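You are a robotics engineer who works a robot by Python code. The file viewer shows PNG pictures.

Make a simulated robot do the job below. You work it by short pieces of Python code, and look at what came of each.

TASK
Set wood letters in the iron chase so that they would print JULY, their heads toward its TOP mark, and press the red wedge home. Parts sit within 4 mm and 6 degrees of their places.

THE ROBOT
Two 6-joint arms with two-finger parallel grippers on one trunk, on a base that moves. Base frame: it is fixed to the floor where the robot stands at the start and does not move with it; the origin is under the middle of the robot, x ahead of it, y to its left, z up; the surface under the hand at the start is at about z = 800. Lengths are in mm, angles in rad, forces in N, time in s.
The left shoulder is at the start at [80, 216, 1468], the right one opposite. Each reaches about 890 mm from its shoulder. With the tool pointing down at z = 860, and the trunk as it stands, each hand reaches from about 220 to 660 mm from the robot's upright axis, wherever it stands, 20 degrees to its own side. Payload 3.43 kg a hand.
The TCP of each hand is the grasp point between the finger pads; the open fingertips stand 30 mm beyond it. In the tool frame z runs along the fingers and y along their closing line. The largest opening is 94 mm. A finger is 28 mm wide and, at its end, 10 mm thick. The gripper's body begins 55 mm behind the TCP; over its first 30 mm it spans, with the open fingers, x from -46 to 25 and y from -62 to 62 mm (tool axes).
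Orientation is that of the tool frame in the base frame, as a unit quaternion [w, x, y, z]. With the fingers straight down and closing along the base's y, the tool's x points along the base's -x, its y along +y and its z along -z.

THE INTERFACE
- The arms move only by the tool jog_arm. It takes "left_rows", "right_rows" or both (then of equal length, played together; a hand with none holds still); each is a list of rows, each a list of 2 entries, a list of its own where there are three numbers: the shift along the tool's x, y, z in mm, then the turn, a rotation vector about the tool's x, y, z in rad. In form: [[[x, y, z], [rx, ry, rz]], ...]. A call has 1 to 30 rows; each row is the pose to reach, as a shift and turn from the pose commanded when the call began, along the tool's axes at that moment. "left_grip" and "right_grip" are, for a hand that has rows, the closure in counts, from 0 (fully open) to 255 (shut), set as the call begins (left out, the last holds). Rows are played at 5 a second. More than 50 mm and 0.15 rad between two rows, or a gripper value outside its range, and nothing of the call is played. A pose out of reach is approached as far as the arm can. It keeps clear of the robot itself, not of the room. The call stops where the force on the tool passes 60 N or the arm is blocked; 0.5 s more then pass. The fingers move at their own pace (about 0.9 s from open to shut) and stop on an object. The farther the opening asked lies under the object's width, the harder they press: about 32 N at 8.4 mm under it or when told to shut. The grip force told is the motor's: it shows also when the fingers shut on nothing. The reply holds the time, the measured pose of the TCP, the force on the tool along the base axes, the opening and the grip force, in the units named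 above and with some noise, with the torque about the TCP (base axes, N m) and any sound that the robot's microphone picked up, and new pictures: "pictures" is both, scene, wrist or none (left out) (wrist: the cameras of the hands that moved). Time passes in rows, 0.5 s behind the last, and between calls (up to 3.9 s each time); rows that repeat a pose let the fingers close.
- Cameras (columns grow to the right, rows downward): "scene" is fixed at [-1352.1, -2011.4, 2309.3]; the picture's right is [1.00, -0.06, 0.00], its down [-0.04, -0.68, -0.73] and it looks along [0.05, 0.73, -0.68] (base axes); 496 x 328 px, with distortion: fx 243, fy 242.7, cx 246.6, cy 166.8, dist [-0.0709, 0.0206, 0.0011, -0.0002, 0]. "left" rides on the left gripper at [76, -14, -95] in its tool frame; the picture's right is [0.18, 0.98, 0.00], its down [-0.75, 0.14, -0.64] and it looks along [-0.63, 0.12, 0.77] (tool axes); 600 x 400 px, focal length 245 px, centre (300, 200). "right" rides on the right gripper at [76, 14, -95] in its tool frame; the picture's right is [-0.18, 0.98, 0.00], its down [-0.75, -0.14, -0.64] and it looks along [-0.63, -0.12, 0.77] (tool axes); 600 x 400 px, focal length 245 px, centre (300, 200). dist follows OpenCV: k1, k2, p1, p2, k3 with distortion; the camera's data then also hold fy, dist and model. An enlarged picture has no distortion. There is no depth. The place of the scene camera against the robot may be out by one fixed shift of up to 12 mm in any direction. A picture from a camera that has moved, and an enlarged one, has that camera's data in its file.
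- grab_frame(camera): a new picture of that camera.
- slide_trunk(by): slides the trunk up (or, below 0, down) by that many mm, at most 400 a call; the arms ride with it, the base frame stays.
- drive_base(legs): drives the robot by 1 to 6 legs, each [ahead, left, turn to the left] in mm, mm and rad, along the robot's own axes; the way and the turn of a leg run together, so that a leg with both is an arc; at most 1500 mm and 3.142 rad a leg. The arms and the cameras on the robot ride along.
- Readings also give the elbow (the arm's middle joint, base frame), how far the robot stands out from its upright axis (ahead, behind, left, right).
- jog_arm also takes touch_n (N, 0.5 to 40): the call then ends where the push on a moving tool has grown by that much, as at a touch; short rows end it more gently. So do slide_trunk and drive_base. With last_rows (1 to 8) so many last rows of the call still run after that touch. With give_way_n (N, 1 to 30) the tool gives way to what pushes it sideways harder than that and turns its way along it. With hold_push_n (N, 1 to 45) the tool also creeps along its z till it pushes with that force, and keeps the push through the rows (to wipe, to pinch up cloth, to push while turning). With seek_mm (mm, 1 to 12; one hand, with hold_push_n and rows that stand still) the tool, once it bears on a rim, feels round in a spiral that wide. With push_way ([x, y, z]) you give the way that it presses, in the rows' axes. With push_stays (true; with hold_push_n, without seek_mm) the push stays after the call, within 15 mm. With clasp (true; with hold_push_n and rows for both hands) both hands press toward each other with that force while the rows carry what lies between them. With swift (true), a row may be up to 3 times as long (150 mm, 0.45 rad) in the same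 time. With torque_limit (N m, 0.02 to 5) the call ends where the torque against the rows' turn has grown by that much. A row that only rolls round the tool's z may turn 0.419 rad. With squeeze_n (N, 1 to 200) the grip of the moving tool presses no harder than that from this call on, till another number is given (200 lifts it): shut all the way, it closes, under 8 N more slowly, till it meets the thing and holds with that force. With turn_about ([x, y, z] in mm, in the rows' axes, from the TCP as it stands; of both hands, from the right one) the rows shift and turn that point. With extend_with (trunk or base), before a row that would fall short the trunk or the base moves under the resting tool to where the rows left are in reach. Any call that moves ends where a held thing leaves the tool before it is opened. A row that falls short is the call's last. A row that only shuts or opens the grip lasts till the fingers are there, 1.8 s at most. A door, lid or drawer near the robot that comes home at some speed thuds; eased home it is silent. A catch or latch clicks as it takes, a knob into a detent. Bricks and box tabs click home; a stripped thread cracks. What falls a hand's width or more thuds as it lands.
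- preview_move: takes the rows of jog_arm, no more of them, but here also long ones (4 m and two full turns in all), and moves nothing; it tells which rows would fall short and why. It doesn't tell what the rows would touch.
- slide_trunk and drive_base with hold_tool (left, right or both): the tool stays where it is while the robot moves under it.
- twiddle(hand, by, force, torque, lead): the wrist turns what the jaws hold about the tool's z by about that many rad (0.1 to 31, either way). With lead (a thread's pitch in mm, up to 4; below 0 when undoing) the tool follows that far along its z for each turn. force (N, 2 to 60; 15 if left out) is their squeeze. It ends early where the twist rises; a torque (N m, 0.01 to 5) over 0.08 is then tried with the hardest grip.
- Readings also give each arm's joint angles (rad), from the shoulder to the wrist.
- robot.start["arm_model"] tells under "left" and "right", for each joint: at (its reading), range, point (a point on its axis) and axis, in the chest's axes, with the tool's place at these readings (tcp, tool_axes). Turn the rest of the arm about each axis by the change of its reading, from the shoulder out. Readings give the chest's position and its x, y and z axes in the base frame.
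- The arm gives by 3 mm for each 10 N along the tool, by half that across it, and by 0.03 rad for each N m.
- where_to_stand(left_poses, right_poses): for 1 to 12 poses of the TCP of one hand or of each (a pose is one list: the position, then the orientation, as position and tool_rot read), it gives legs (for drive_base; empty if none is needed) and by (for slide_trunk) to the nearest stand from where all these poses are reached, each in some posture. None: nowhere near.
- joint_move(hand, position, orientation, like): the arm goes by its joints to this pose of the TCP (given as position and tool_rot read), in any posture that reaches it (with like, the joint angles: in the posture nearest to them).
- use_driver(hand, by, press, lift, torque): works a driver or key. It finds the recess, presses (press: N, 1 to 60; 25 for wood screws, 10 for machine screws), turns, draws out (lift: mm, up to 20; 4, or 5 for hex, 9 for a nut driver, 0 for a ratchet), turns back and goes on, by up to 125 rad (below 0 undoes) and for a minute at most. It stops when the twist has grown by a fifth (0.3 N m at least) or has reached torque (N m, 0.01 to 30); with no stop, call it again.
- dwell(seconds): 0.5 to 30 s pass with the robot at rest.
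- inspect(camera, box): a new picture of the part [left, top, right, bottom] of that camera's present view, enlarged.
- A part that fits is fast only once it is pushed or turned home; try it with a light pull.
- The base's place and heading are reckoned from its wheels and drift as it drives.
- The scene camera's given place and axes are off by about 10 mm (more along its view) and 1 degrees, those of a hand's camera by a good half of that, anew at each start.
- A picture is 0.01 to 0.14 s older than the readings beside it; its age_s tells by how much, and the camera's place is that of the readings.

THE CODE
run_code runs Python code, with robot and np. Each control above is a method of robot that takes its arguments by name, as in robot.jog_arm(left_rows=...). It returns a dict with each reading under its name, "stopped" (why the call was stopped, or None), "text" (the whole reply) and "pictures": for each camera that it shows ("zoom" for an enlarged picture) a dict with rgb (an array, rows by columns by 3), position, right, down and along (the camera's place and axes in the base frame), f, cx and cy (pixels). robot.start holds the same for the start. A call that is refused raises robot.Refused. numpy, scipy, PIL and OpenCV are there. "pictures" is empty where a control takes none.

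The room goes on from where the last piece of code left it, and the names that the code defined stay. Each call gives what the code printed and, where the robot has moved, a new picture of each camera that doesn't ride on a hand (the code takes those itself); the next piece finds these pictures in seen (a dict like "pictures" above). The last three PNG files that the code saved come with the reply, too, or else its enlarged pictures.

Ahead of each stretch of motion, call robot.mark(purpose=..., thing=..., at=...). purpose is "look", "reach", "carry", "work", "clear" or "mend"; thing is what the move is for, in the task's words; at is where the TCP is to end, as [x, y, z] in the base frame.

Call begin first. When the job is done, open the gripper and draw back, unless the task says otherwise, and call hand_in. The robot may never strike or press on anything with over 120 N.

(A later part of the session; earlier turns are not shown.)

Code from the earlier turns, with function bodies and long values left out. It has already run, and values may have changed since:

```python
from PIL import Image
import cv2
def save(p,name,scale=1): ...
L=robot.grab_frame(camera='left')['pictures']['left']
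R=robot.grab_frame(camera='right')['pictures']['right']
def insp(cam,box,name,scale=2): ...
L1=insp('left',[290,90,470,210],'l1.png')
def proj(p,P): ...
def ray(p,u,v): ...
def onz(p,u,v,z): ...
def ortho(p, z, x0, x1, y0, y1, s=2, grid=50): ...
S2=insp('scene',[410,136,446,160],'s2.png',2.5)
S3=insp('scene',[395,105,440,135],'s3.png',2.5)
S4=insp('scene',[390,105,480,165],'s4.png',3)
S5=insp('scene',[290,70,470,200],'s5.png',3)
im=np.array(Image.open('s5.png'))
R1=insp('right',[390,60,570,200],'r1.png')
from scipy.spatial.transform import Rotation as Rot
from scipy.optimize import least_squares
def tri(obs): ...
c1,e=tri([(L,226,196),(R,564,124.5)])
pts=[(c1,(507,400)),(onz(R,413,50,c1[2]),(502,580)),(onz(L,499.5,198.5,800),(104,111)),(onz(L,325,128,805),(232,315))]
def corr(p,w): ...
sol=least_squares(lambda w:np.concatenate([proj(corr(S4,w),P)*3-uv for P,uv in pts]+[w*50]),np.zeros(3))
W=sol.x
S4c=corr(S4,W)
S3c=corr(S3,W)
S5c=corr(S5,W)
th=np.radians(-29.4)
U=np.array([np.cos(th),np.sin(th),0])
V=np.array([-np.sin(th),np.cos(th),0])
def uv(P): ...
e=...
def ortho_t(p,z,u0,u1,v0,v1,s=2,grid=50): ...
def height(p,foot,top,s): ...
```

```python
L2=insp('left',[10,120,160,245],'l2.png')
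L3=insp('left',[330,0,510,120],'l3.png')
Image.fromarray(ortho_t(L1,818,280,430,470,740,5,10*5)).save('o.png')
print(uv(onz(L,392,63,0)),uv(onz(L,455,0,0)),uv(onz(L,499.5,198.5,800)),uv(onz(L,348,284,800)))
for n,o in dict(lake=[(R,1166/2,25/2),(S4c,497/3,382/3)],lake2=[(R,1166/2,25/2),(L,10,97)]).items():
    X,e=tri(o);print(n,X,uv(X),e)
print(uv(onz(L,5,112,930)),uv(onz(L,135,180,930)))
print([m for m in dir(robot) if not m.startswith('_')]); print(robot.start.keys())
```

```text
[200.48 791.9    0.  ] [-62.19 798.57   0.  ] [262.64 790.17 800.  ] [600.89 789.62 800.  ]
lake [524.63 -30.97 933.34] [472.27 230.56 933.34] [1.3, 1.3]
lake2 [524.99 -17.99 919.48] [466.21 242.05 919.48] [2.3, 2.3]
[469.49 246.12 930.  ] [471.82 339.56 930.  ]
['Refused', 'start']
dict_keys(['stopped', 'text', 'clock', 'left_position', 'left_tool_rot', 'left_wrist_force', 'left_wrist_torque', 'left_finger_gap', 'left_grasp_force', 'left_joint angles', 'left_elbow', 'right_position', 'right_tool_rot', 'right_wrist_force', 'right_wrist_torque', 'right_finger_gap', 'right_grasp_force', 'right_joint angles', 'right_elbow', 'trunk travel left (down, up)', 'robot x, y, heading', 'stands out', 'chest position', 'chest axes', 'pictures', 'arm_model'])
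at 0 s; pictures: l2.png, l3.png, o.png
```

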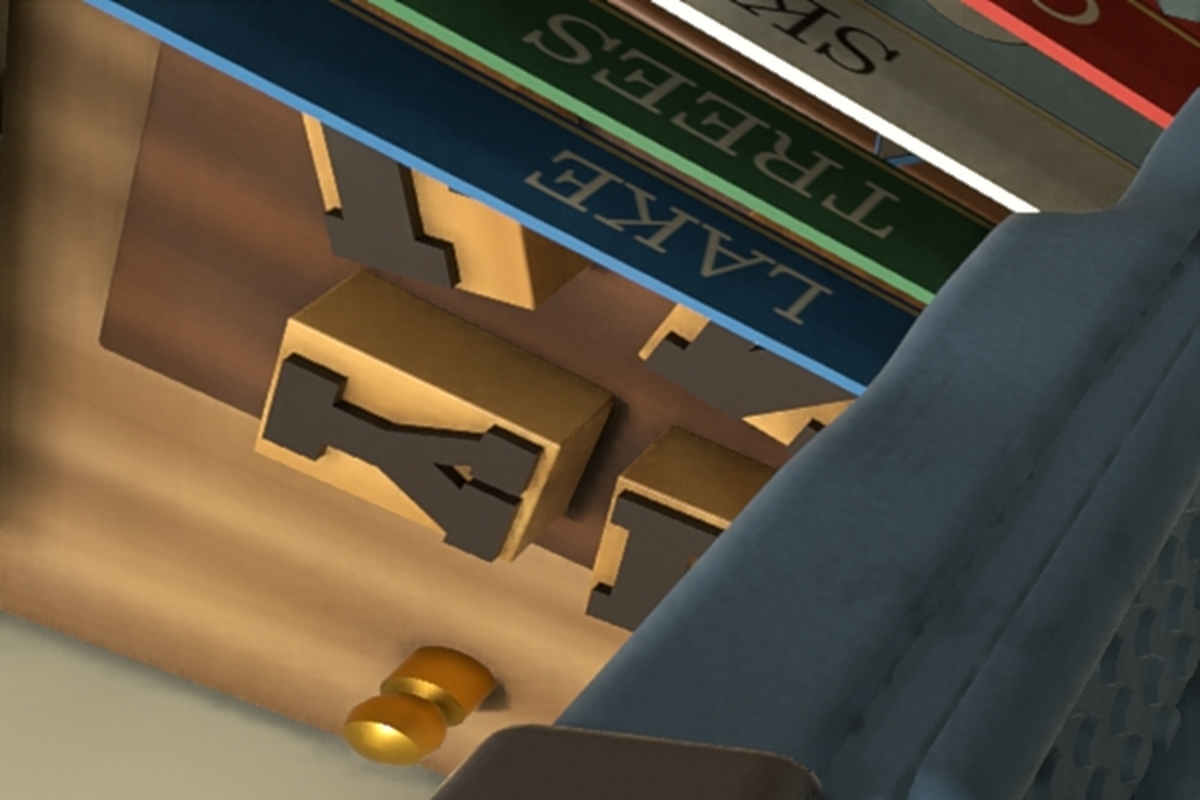

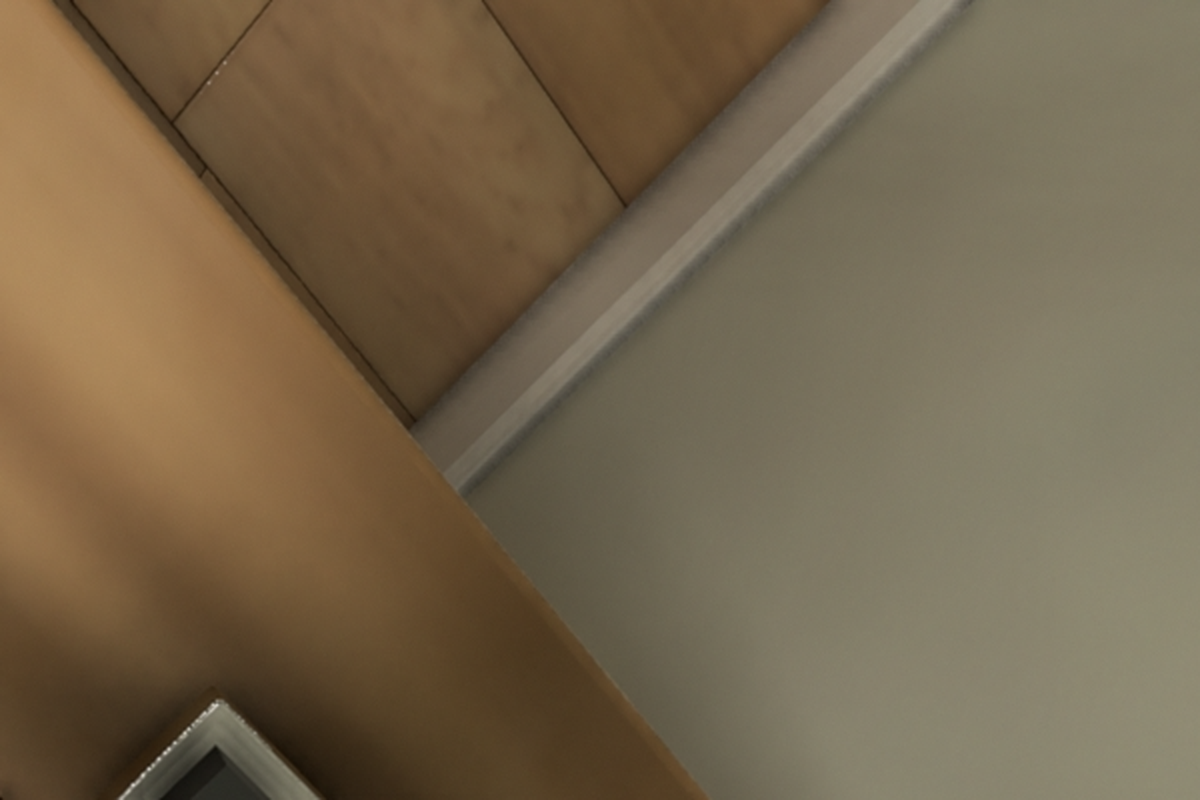

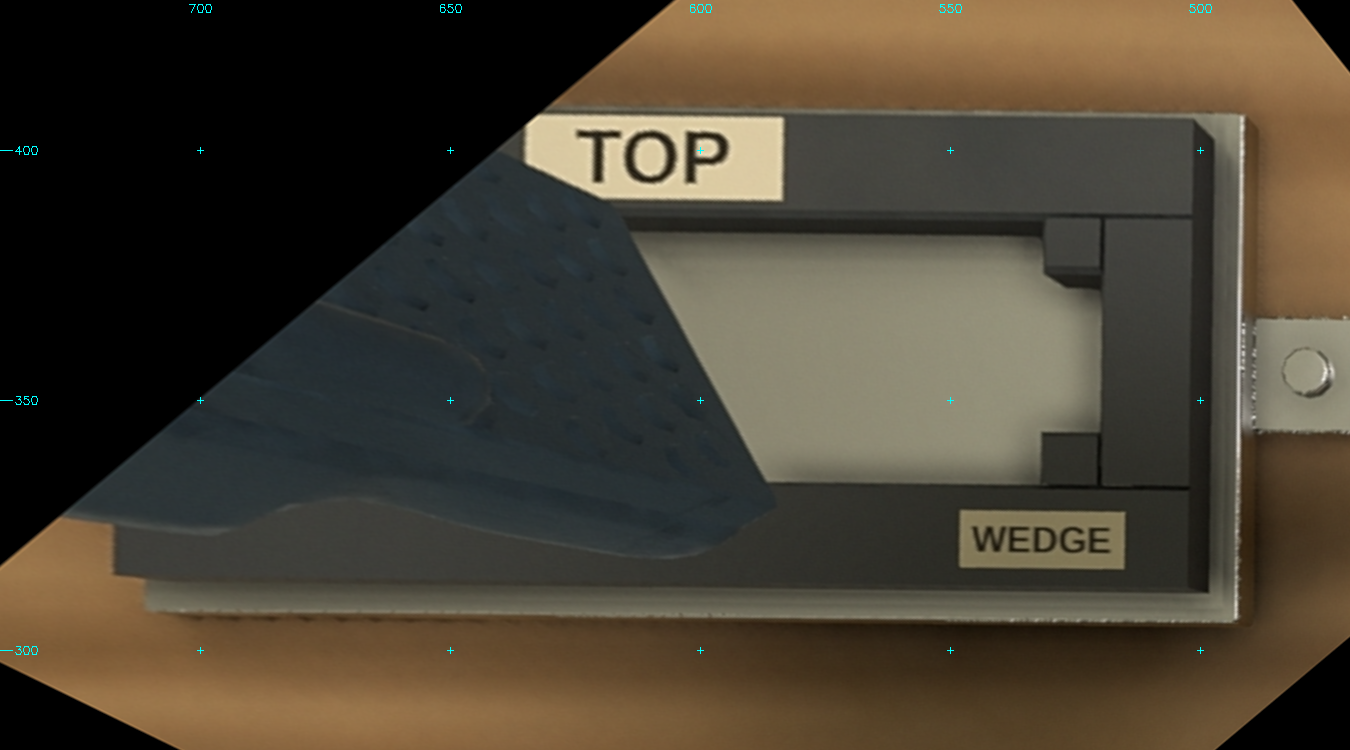

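```python
AM=robot.start['arm_model']
def fk(side,q):
    m=AM[side];Rm=np.eye(3);t=np.zeros(3);pts=[]
    for i in range(7):
        a=np.array(m['axis'][i]);p=np.array(m['point'][i]);pts.append(Rm@p+t)
        Ri=Rot.from_rotvec(a*(q[i]-m['at'][i])).as_matrix()
        t=t+Rm@(p-Ri@p);Rm=Rm@Ri
    return Rm@np.array(m['tcp'])+t,Rm@np.array(m['tool_axes']).T,pts
def ik(side,P,Rm,q0=None):
    m=AM[side];idx=[0,1,3,4,5,6];lo=np.array(m['range'])[idx,0];hi=np.array(m['range'])[idx,1]
    def full(x): q=np.zeros(7);q[idx]=x;return q
    def f(x):
        p,r,_=fk(side,full(x));return np.r_[p-P,300*Rot.from_matrix(r@Rm.T).as_rotvec()]
    x0=np.clip(np.array(q0 if q0 is not None else m['at'])[idx],lo+.01,hi-.01)
    s=least_squares(f,x0,bounds=(lo,hi));return full(s.x),np.linalg.norm(s.fun)
R0=np.diag([-1.,1,-1])
def Rz(a): return Rot.from_rotvec([0,0,a]).as_matrix()
for n,a in dict(a=(290,320),b=(560,450),c=(510,560),d=(255,450)).items(): print(n,uv(onz(L2,a[0]/2,a[1]/2,836)))
for n,a in dict(L1=(278,180),L2=(445,183),L3=(352,415),J1=(870,357),J2=(975,389),J3=(802,576),J4=(697,549)).items(): print(n,uv(onz(R1,a[0]/2,a[1]/2,836)))
poses=dict(Y=(660,245,850,0),Yh=(660,245,920,0),L=(573,245,850,-65),U=(640,392,850,-90),J=(576,393,850,-90),via=(590,560,910,-60),cl=(360,680,845,-90),clh=(360,680,920,-90),cr=(360,527,850,-90),crh=(360,527,1000,-90),w=(508,-30,850,-45),wh=(508,-30,1020,-45),wv=(450,300,1020,-60))
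for bu,bv,dz in[(80,60,-30),(90,80,-20)]:
    print(bu,bv,dz)
    for n,(u,v,z,yaw) in poses.items():
        q,e=ik('left',np.array([u-bu,v-bv,z-1467-dz]),Rz(np.radians(yaw))@R0);print(' ',n,q,round(e,1))
def W2(u,v,z): return u*U+v*V+np.array([0,0,z])
def quat(Rm): x,y,z,w=Rot.from_matrix(Rm).as_quat();return [w,x,y,z]
print(robot.where_to_stand(left_poses=[[float(a) for a in list(W2(u,v,z))+quat(Rz(th+np.radians(yaw))@R0)] for n,(u,v,z,yaw) in list(poses.items())[:12]])['text'])
```

```text
a [632.21 226.82 836.  ]
b [634.5  277.25 836.  ]
c [678.82 275.34 836.  ]
d [678.02 225.4  836.  ]
L1 [559.38 215.53 836.  ]
L2 [548.81 248.57 836.  ]
L3 [597.23 263.84 836.  ]
J1 [548.66 364.47 836.  ]
J2 [546.67 393.67 836.  ]
J3 [596.65 398.12 836.  ]
J4 [599.08 367.16 836.  ]
80 60 -30
  Y [-0.06  0.45  0.    1.02  0.   -1.46  0.06] 0.0
  Yh [-0.06  0.42  0.    1.28  0.   -1.7   0.06] 0.0
  L [-0.07  0.17  0.    1.42  0.   -1.59 -1.06] 0.0
  U [ 0.24  0.42  0.    1.06 -0.   -1.48 -1.81] 0.0
  J [ 0.27  0.22  0.    1.35 -0.   -1.57 -1.85] 0.0
  via [ 0.58  0.47  0.    1.17 -0.   -1.64 -1.63] 0.0
  cl [ 1.11  0.28  0.    1.25 -0.   -1.53 -2.68] 0.0
  clh [ 1.11  0.27  0.    1.5  -0.   -1.77 -2.68] 0.0
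  cr [ 0.9  -0.1   0.    1.73 -0.   -1.63 -2.47] 0.0
  crh [ 0.9  -0.06  0.    2.12 -0.   -2.01 -2.47] 21.8
  w [-0.72  0.31  0.    1.22  0.   -1.53 -0.07] 0.0
  wh [-0.72  0.36  0.    1.67  0.   -2.01 -0.07] 10.3
  wv [ 0.08 -0.16  0.    2.25 -0.   -2.01 -1.13] 35.5
90 80 -20
  Y [-0.1   0.42  0.    1.02  0.   -1.44  0.1 ] 0.0
  Yh [-0.1   0.39  0.    1.29  0.   -1.68  0.1 ] 0.0
  L [-0.13  0.15  0.    1.42  0.   -1.56 -1.01] 0.0
  U [ 0.2   0.38  0.    1.09 -0.   -1.47 -1.77] 0.0
  J [ 0.24  0.18  0.    1.38 -0.   -1.55 -1.81] 0.0
  via [ 0.56  0.41  0.    1.24 -0.   -1.64 -1.61] 0.0
  cl [ 1.11  0.21  0.    1.31 -0.   -1.53 -2.68] 0.0
  clh [ 1.11  0.21  0.    1.56 -0.   -1.77 -2.68] 0.0
  cr [ 0.88 -0.15  0.    1.75 -0.   -1.6  -2.45] 0.0
  crh [ 0.88 -0.12  0.    2.17 -0.   -2.01 -2.45] 15.0
  w [-0.77  0.34  0.    1.15  0.   -1.49 -0.02] 0.0
  wh [-0.77  0.37  0.    1.64  0.   -2.01 -0.02] 1.0
  wv [ 0.02 -0.19  0.    2.26 -0.   -2.01 -1.06] 28.1
legs: [[150.0, 0.0, 0.0], [0.0, 0.0, -0.524]]
by: 0.0
at 0 s; pictures: scene
```

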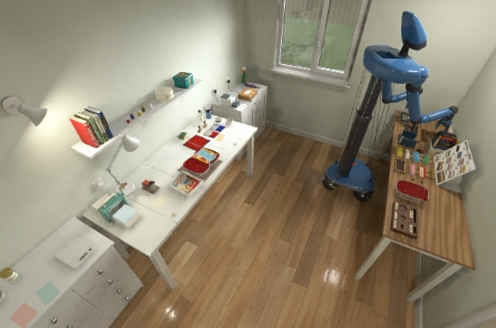

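```python
d=ray(S5c,693/3,472/3)
for y in(-30,0,30): print(S5c['position']+d*(y-S5c['position'][1])/d[1])
S6=insp('scene',[310,40,420,200],'s6.png',3.2)
S7=insp('scene',[315,150,385,200],'s7.png',2)
print(S6['rgb'].shape)
```

```text
[ 59.9  -30.   890.19]
[ 81.28  -0.   868.7 ]
[102.66  30.   847.22]
(324, 496, 3)
at 0 s; pictures: s6.png, s7.png
```

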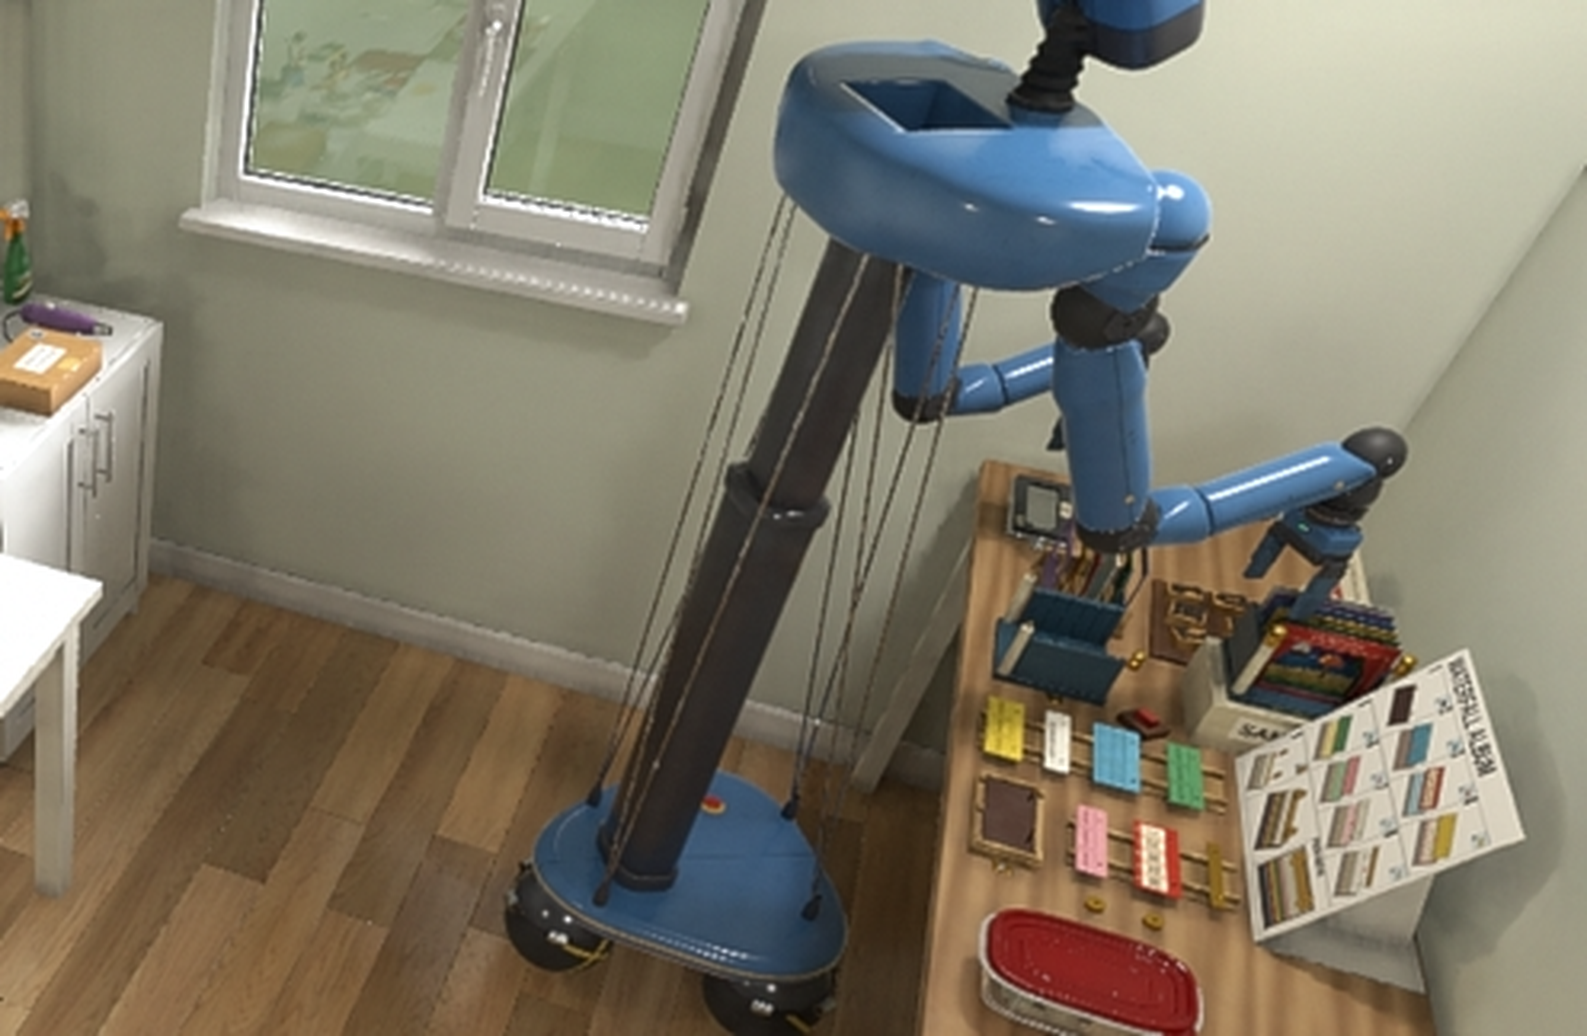

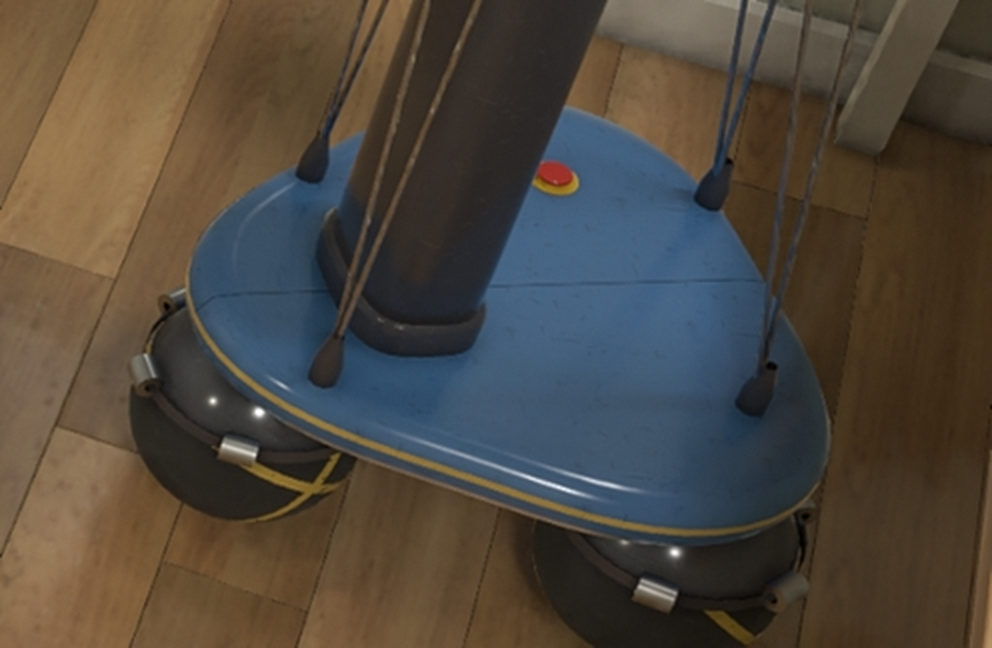

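```python
from scipy.spatial.transform import Slerp
last=robot.start
def pose(side,r=None):
    r=r or last;w,x,y,z=r[side+'_tool_rot'];return np.array(r[side+'_position'],float),Rot.from_quat([x,y,z,w]).as_matrix()
def rows_from(P0,Rm0,poses):
    return [[[float(a) for a in Rm0.T@(P-P0)],[float(a) for a in Rot.from_matrix(Rm0.T@Rm).as_rotvec()]] for P,Rm in poses]
def show(r,side='left'):
    P,Rm=pose(side,r);e=Rot.from_matrix(Rz(-th)@Rm@R0.T).as_euler('zyx',degrees=True)
    print('t',r['clock'],'stop',r['stopped'],'| uvz',uv(P),'yaw,tilts',e,'F',uv(np.array(r[side+'_wrist_force'])),'T',uv(np.array(r[side+'_wrist_torque'])),'gap',r[side+'_finger_gap'],r[side+'_grasp_force'],'chest',r['chest position'],r.get('sound',''))
q0=np.array(last['right_joint angles']);p0,r0,_=fk('right',q0)
ss=lambda t:(lambda x:x*x*(3-2*x))(np.clip(t,0,1))
ps=[]
for i in range(1,8):
    t=i/7;q=q0.copy();q[3]+=0.15*ss(t*1.6);q[5]+=0.04*ss(t*1.6);q[0]+=0.27*ss((t-.15)/.85)
    p,r,_=fk('right',q);ps.append((p,r))
rows=rows_from(p0,r0,ps);end=ps[-1][0]+np.array(last['chest position']);print([uv(p+np.array(last['chest position'])) for p,_ in ps],end)
print(robot.preview_move(right_rows=rows)['text'])
```

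```text
[array([ 600.59,   77.25, 1050.34]), array([ 610.54,   72.36, 1064.54]), array([ 626.78,   53.19, 1080.49]), array([ 642.45,   24.63, 1091.06]), array([ 653.14,   -6.26, 1092.1 ]), array([ 659.74,  -30.61, 1092.09]), array([ 662.04,  -40.46, 1092.09])] [ 556.91 -360.25 1092.09]
every row is in reach
at 0 s; pictures: scene
```

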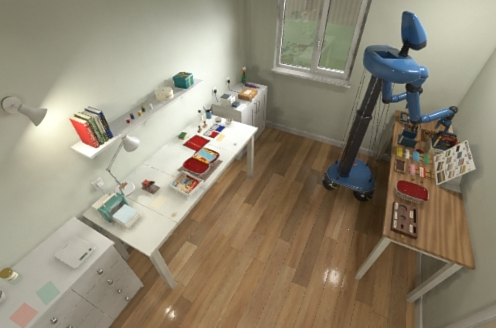

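```python
robot.mark(purpose='clear',thing='toy theatre under the right hand',at=[float(a) for a in end])
last=robot.jog_arm(right_rows=rows);show(last,'right')
if last['stopped'] is None:
    robot.mark(purpose='reach',thing='wood letters',at=[float(a) for a in W2(579,262,1019)])
    last=robot.drive_base(legs=[[93.6,38.1,float(th)]]);print(last['text']);show(last)
    A=robot.grab_frame(camera='left')['pictures']['left'];save(A,'l.png',2)
    Image.fromarray(ortho_t(A,836,480,780,100,480,3)).save('o.png')
```

```text
t 1.9 stop None | uvz [ 664.06  -40.41 1092.8 ] yaw,tilts [ 14.4  -10.61   2.54] F [ 0.35 -0.83  0.1 ] T [-0.    0.01  0.02] gap 93.7 0.1 chest [0.8, -0.6, 1466.8] 
clock: 3.9
left_position: [630.2, -53.9, 1018.8]
left_tool_rot: [0.001, 0.252, 0.968, 0.0]
left_wrist_force: [0.3, 0.3, -0.2]
left_wrist_torque: [0.01, -0.04, 0.0]
left_finger_gap: 94.4
left_grasp_force: 0.0
left_joint angles: [-0.031, 0.225, 0.0, 1.785, 0.0, -2.011, 0.031]
left_elbow: [370.9, 100.9, 1124.1]
right_position: [406.2, -573.5, 1093.5]
right_tool_rot: [0.086, 0.376, 0.922, -0.037]
right_wrist_force: [0.2, -1.7, -0.3]
right_wrist_torque: [-0.01, -0.01, 0.02]
right_finger_gap: 93.7
right_grasp_force: 0.0
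right_joint angles: [0.297, 0.403, 0.0, 1.758, 0.002, -1.972, -0.03]
right_elbow: [184.5, -342.1, 1147.4]
trunk travel left (down, up): [-799.0, 41.0]
robot x, y, heading: [97.7, 12.7, -0.508]
stands out: [593.0, 404.0, 341.0, 424.0]
chest position: [95.6, 13.3, 1468.1]
chest axes: [[0.8732, -0.4874, 0.001], [0.4874, 0.8732, -0.0004], [-0.0007, 0.0009, 1.0]]
t 3.9 stop None | uvz [ 575.5   262.41 1018.8 ] yaw,tilts [ 0.22 -0.11  0.03] F [ 0.11  0.41 -0.2 ] T [ 0.03 -0.03  0.  ] gap 94.4 0.0 chest [95.6, 13.3, 1468.1]
at 4 s; pictures: scene, l.png, o.png
```

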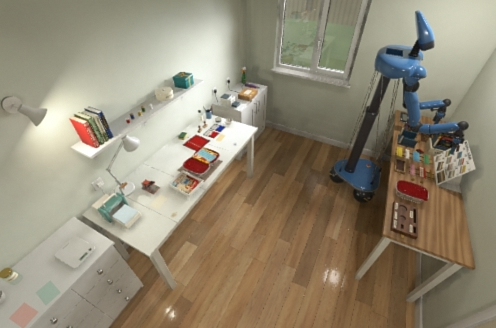

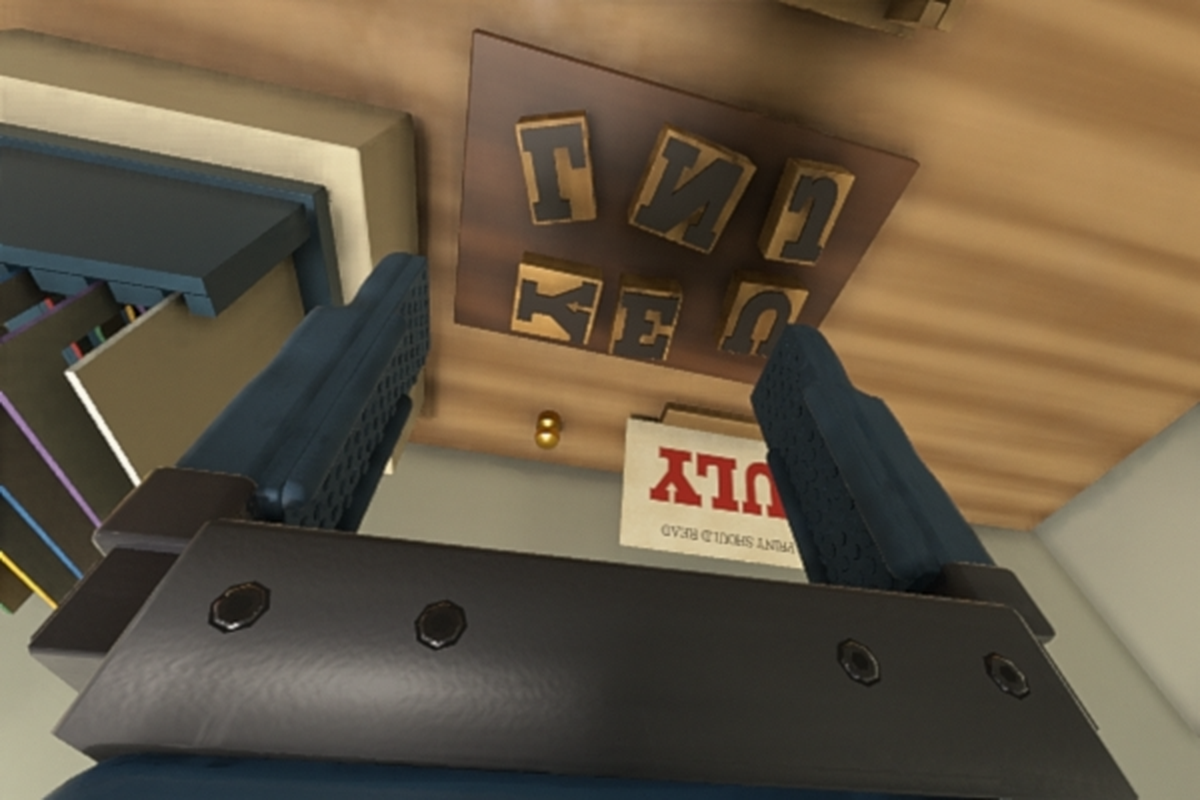

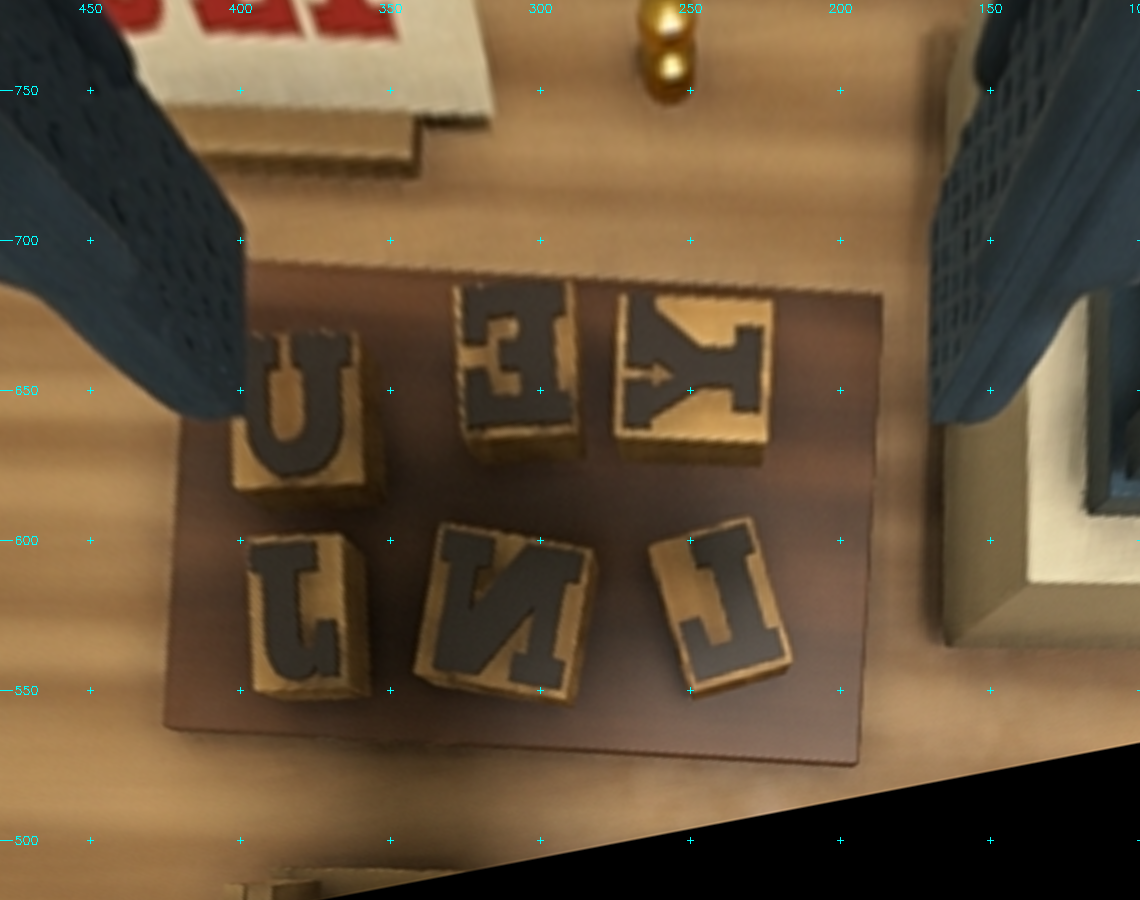

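```python
def zoom_at(p,P,name,w=100,cam='left',scale=2):
    u,v=proj(p,P);h=w*2/3
    l=min(max(u-w/2,0),600-w);t=min(max(v-h/2,0),400-h)
    z=insp(cam,[int(l),int(t),int(l+w),int(t+h)],name,scale);return z
poseA=pose('left')
r=robot.grab_frame(camera='left');print(r.keys());print(r['text'])
A1=zoom_at(A,W2(657,272,836),'a1.png',102)
A2=zoom_at(A,W2(577,278,836),'a2.png',135)
A3=zoom_at(A,W2(605,380,836),'a3.png',165)
Rm=poseA[1];print(Rm.T@(A['position']-poseA[0]),Rm.T@A['right'],Rm.T@A['down'],Rm.T@A['along'])
for p in(A,A1,A2,A3):print(p['position'],p['along']*1000,p['f'],p['cx'],p['cy'])
```

```text
dict_keys(['stopped', 'text', 'taken', 'pictures'])
taken
[ 75.13 -14.41 -93.85] [0.18 0.98 0.  ] [-0.75  0.14 -0.64] [-0.63  0.12  0.77]
[ 557.4  -29.8 1112.5] [ 608.8 -204.7 -766.4] 245.3 300.0 200.0
[ 557.4  -29.8 1112.5] [ 608.8 -204.7 -766.4] 1443.2 329.4 458.8
[ 557.4  -29.8 1112.5] [ 608.8 -204.7 -766.4] 1090.4 240.0 680.0
[ 557.4  -29.8 1112.5] [ 608.8 -204.7 -766.4] 892.1 -32.7 443.6
at 4 s; pictures: a1.png, a2.png, a3.png
```

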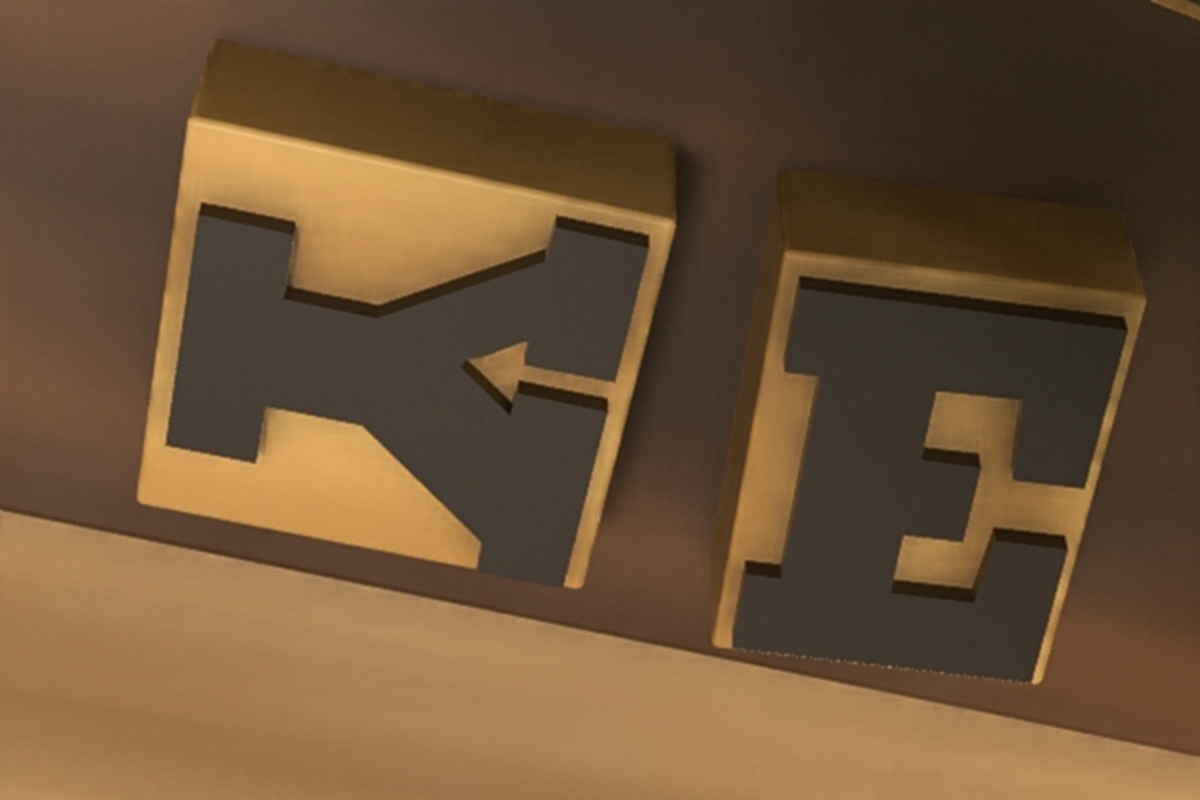

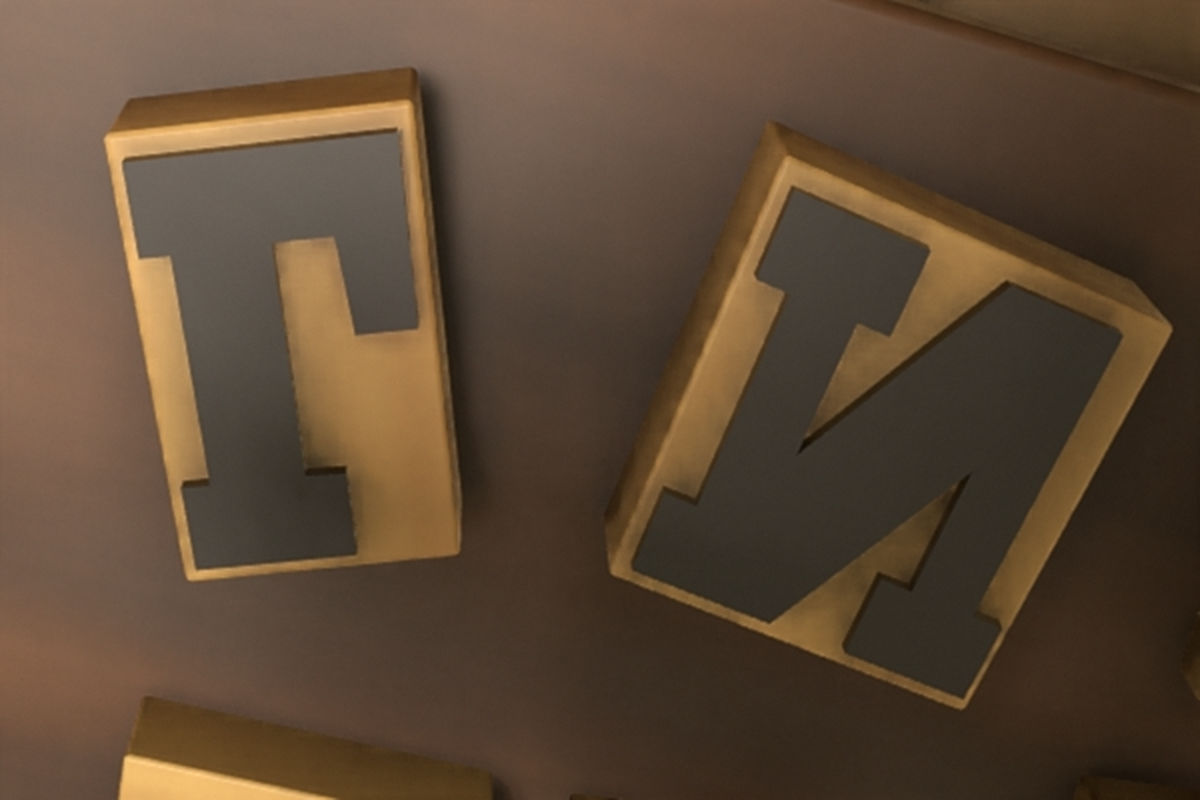

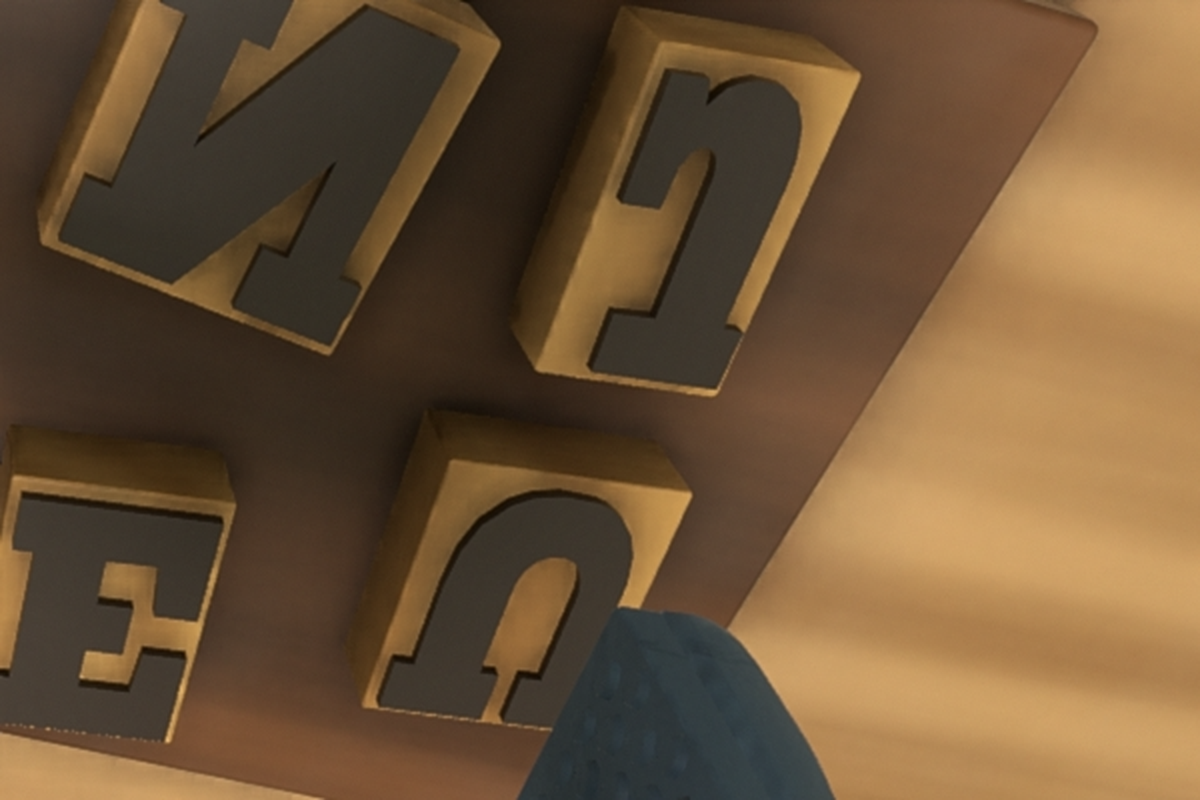

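```python
F1=insp('left',[110,115,260,275],'f1.png');F2=insp('left',[350,150,500,310],'f2.png')
def toolcam(p,ps):
    q=dict(p);q['position']=ps[1].T@(p['position']-ps[0])
    for k in('right','down','along'): q[k]=ps[1].T@p[k]
    return q
for F,n,s in((F1,'f1.png',-1),(F2,'f2.png',1)):
    q=toolcam(F,poseA);im=np.array(Image.open(n))
    for pl in([(14,47.2,-30),(14,47.2,30),(-14,47.2,30),(-14,47.2,-30)],[(14,47.2,30),(14,57.2,30),(14,57.2,10)]):
        pp=proj(q,np.array(pl)*[1,s,1])*2;cv2.polylines(im,[np.int32(pp*16)],False,(255,255,0),1,cv2.LINE_AA,4)
    Image.fromarray(im).save(n)
let=dict(Y=(A1,[(189,117),(677,220),(581,590),(136,502)]),E=(A1,[(785,251),(1146,298),(1042,686),(714,648)]),L=(A2,[(104,137),(413,98),(459,555),(188,581)]),N=(A2,[(787,154),(1172,326),(963,711),(611,573)]),J=(A3,[(661,41),(861,73),(717,396),(536,372)]),U=(A3,[(450,459),(692,494),(363,708)]))
for n,(p,c) in let.items():
    X=np.array([uv(onz(p,a/2,b/2,836)) for a,b in c]);print(n,X[:,:2].round(1).tolist(),np.linalg.norm(X-np.roll(X,-1,0),axis=1))
for o in([(A1,189/2,117/2),(L2,145,160)],[(A1,677/2,110),(L2,280,225)],[(A2,52,68.5),(R1,139,90)],[(A3,430.5,36.5),(R1,487.5,194.5)],[(A3,549,13),(R1,541,185)]):
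    X,e=tri(o);print(uv(X),e)
```

```text
Y [[632.8, 224.4], [634.6, 275.2], [681.6, 273.2], [679.5, 222.5]] [50.82 47.07 50.8  46.7 ]
E [[635.9, 287.0], [634.0, 325.7], [684.6, 328.5], [686.6, 289.7]] [38.77 50.69 38.85 50.77]
L [[559.5, 215.7], [549.1, 249.2], [598.0, 263.5], [607.8, 230.2]] [35.07 50.96 34.69 50.44]
N [[546.6, 291.7], [555.5, 341.5], [605.7, 332.8], [596.6, 282.9]] [50.57 50.87 50.72 50.77]
J [[551.1, 364.2], [549.7, 394.9], [600.2, 397.5], [601.9, 366.6]] [30.69 50.55 30.89 50.81]
U [[619.1, 358.6], [617.4, 401.5], [669.9, 361.4]] [42.97 66.09 50.9 ]
[634.34 224.98 833.87] [0.9, 0.9]
[635.9  276.07 834.36] [0.8, 0.8]
[559.48 215.69 835.74] [0.1, 0.1]
[548.17 394.45 835.93] [1.5, 1.5]
[538.26 437.56 815.59] [1.9, 1.9]
at 4 s; pictures: f1.png, f2.png
```

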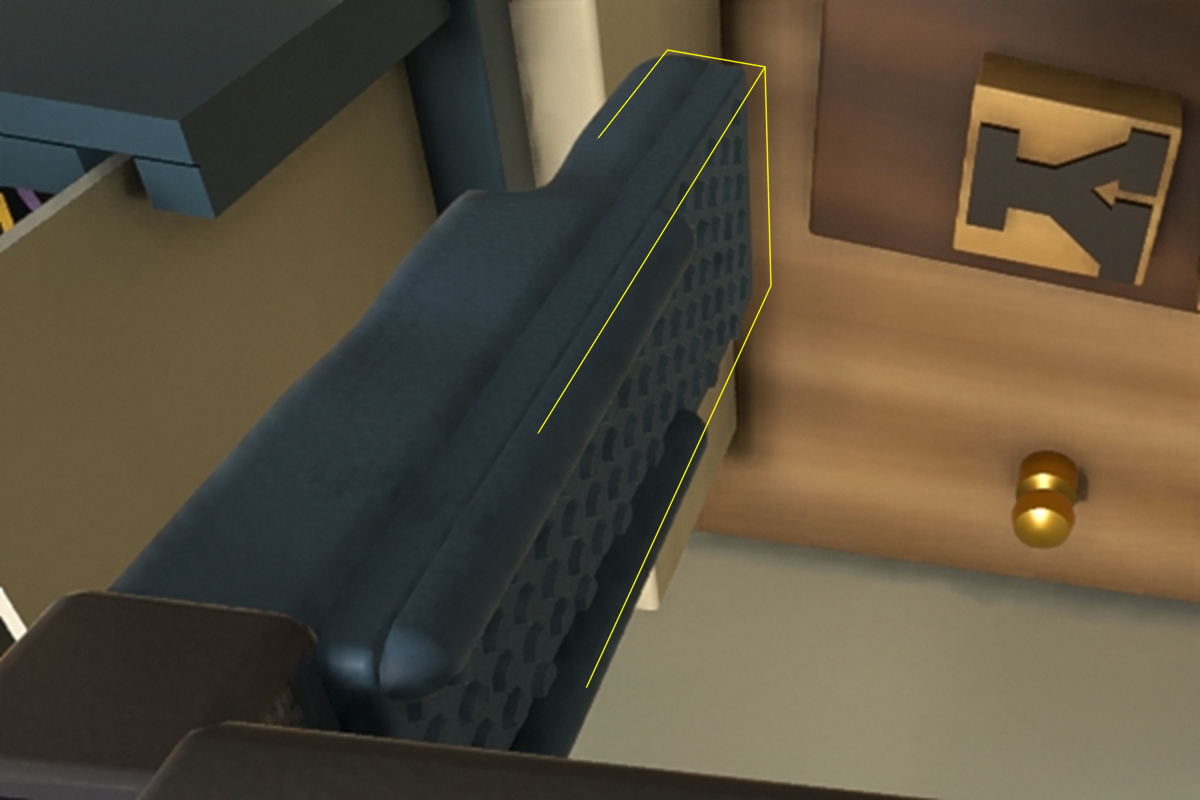

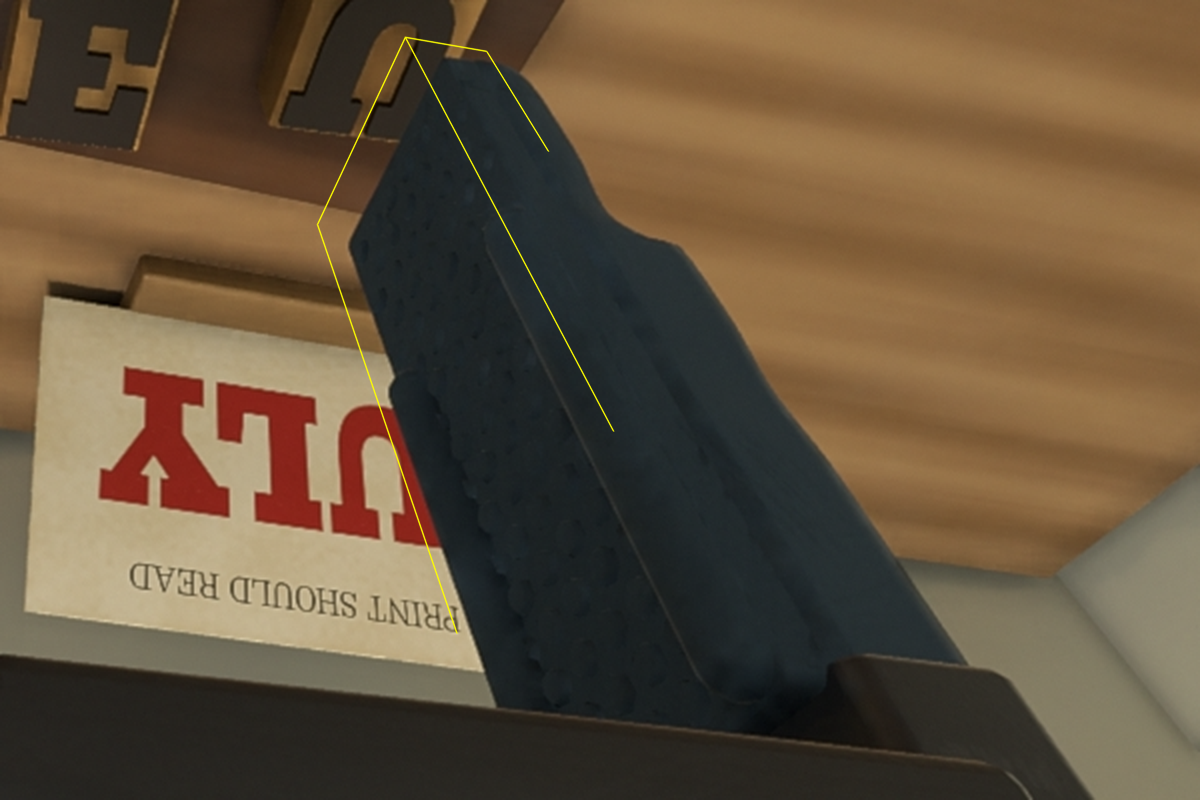

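```python
def RT(yaw): return Rz(th+np.radians(yaw))@R0
def path(P0,Rm0,way,vmax=40,wmax=0.14,blend=3):
    # way: list of (P,R[,speed]); corners rounded, eased at both ends
    Ps=[P0]+[w[0] for w in way];Rs=Rot.from_matrix([Rm0]+[w[1] for w in way]);T=[0]
    for i,w in enumerate(way):
        T.append(T[-1]+max(np.linalg.norm(Ps[i+1]-Ps[i])/(w[2] if len(w)>2 else vmax),(Rs[i].inv()*Rs[i+1]).magnitude()/wmax,.05))
    n=int(np.ceil(T[-1]+blend-.5));k=(T[-1]+blend)/(n+.5);sl=Slerp(T,Rs);Ps=np.array(Ps);out=[]
    for i in range(1,n+1):
        ts=np.clip((i+.25)*k-np.linspace(0,blend,21),0,T[-1])
        out.append((np.array([np.interp(ts,T,Ps[:,j]).mean() for j in range(3)]),sl(ts).mean().as_matrix()))
    out[-1]=(Ps[-1],way[-1][1]);return out
cmd=None
def go(way,grip=None,vmax=40,blend=3,ref=None,dry=False,**kw):
    global last,cmd
    P0,Rm0=ref or cmd or pose('left')
    ps=path(P0,Rm0,way,vmax,blend=blend);rows=rows_from(P0,Rm0,ps)
    pv=robot.preview_move(left_rows=rows)['text']
    if dry or 'every row' not in pv:
        print(pv,len(rows));print(np.array([uv(p) for p,_ in ps]));return False
    if grip is not None: kw['left_grip']=int(grip)
    last=robot.jog_arm(left_rows=rows,**kw);show(last)
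    cmd=ps[-1] if last['stopped'] is None else None
    return last['stopped'] is None
def mark(p,t,P): robot.mark(purpose=p,thing=t,at=[float(a) for a in P])
def cnt(g): return int(round(255*(1-g/94)))
def look(name='l.png'):
    p=robot.grab_frame(camera='left')['pictures']['left'];save(p,name,2);return p
T0=onz(A1,189/2,117/2,836)
for h in(20,22,24,26):print(h,proj(A1,T0-[0,0,h])*2)
mark('reach','wood letter Y',W2(659,248.5,856))
go([(W2(659,248.5,895),RT(-2.3))],grip=cnt(55),vmax=35)
B=look();poseB=pose('left');gapB=last['left_finger_gap']
B1=insp('left',[190,130,430,290],'b1.png')
```

```text
20 [212.47  36.46]
22 [214.69  28.85]
24 [216.89  21.31]
26 [219.07  13.85]
t 5.7 stop None | uvz [662.01 248.83 894.9 ] yaw,tilts [-2.18  0.22 -0.05] F [0.17 0.1  0.  ] T [-0.   -0.01  0.01] gap 54.8 0.1 chest [97.7, 12.7, 1467.5]
at 6 s; pictures: scene, l.png, b1.png
```

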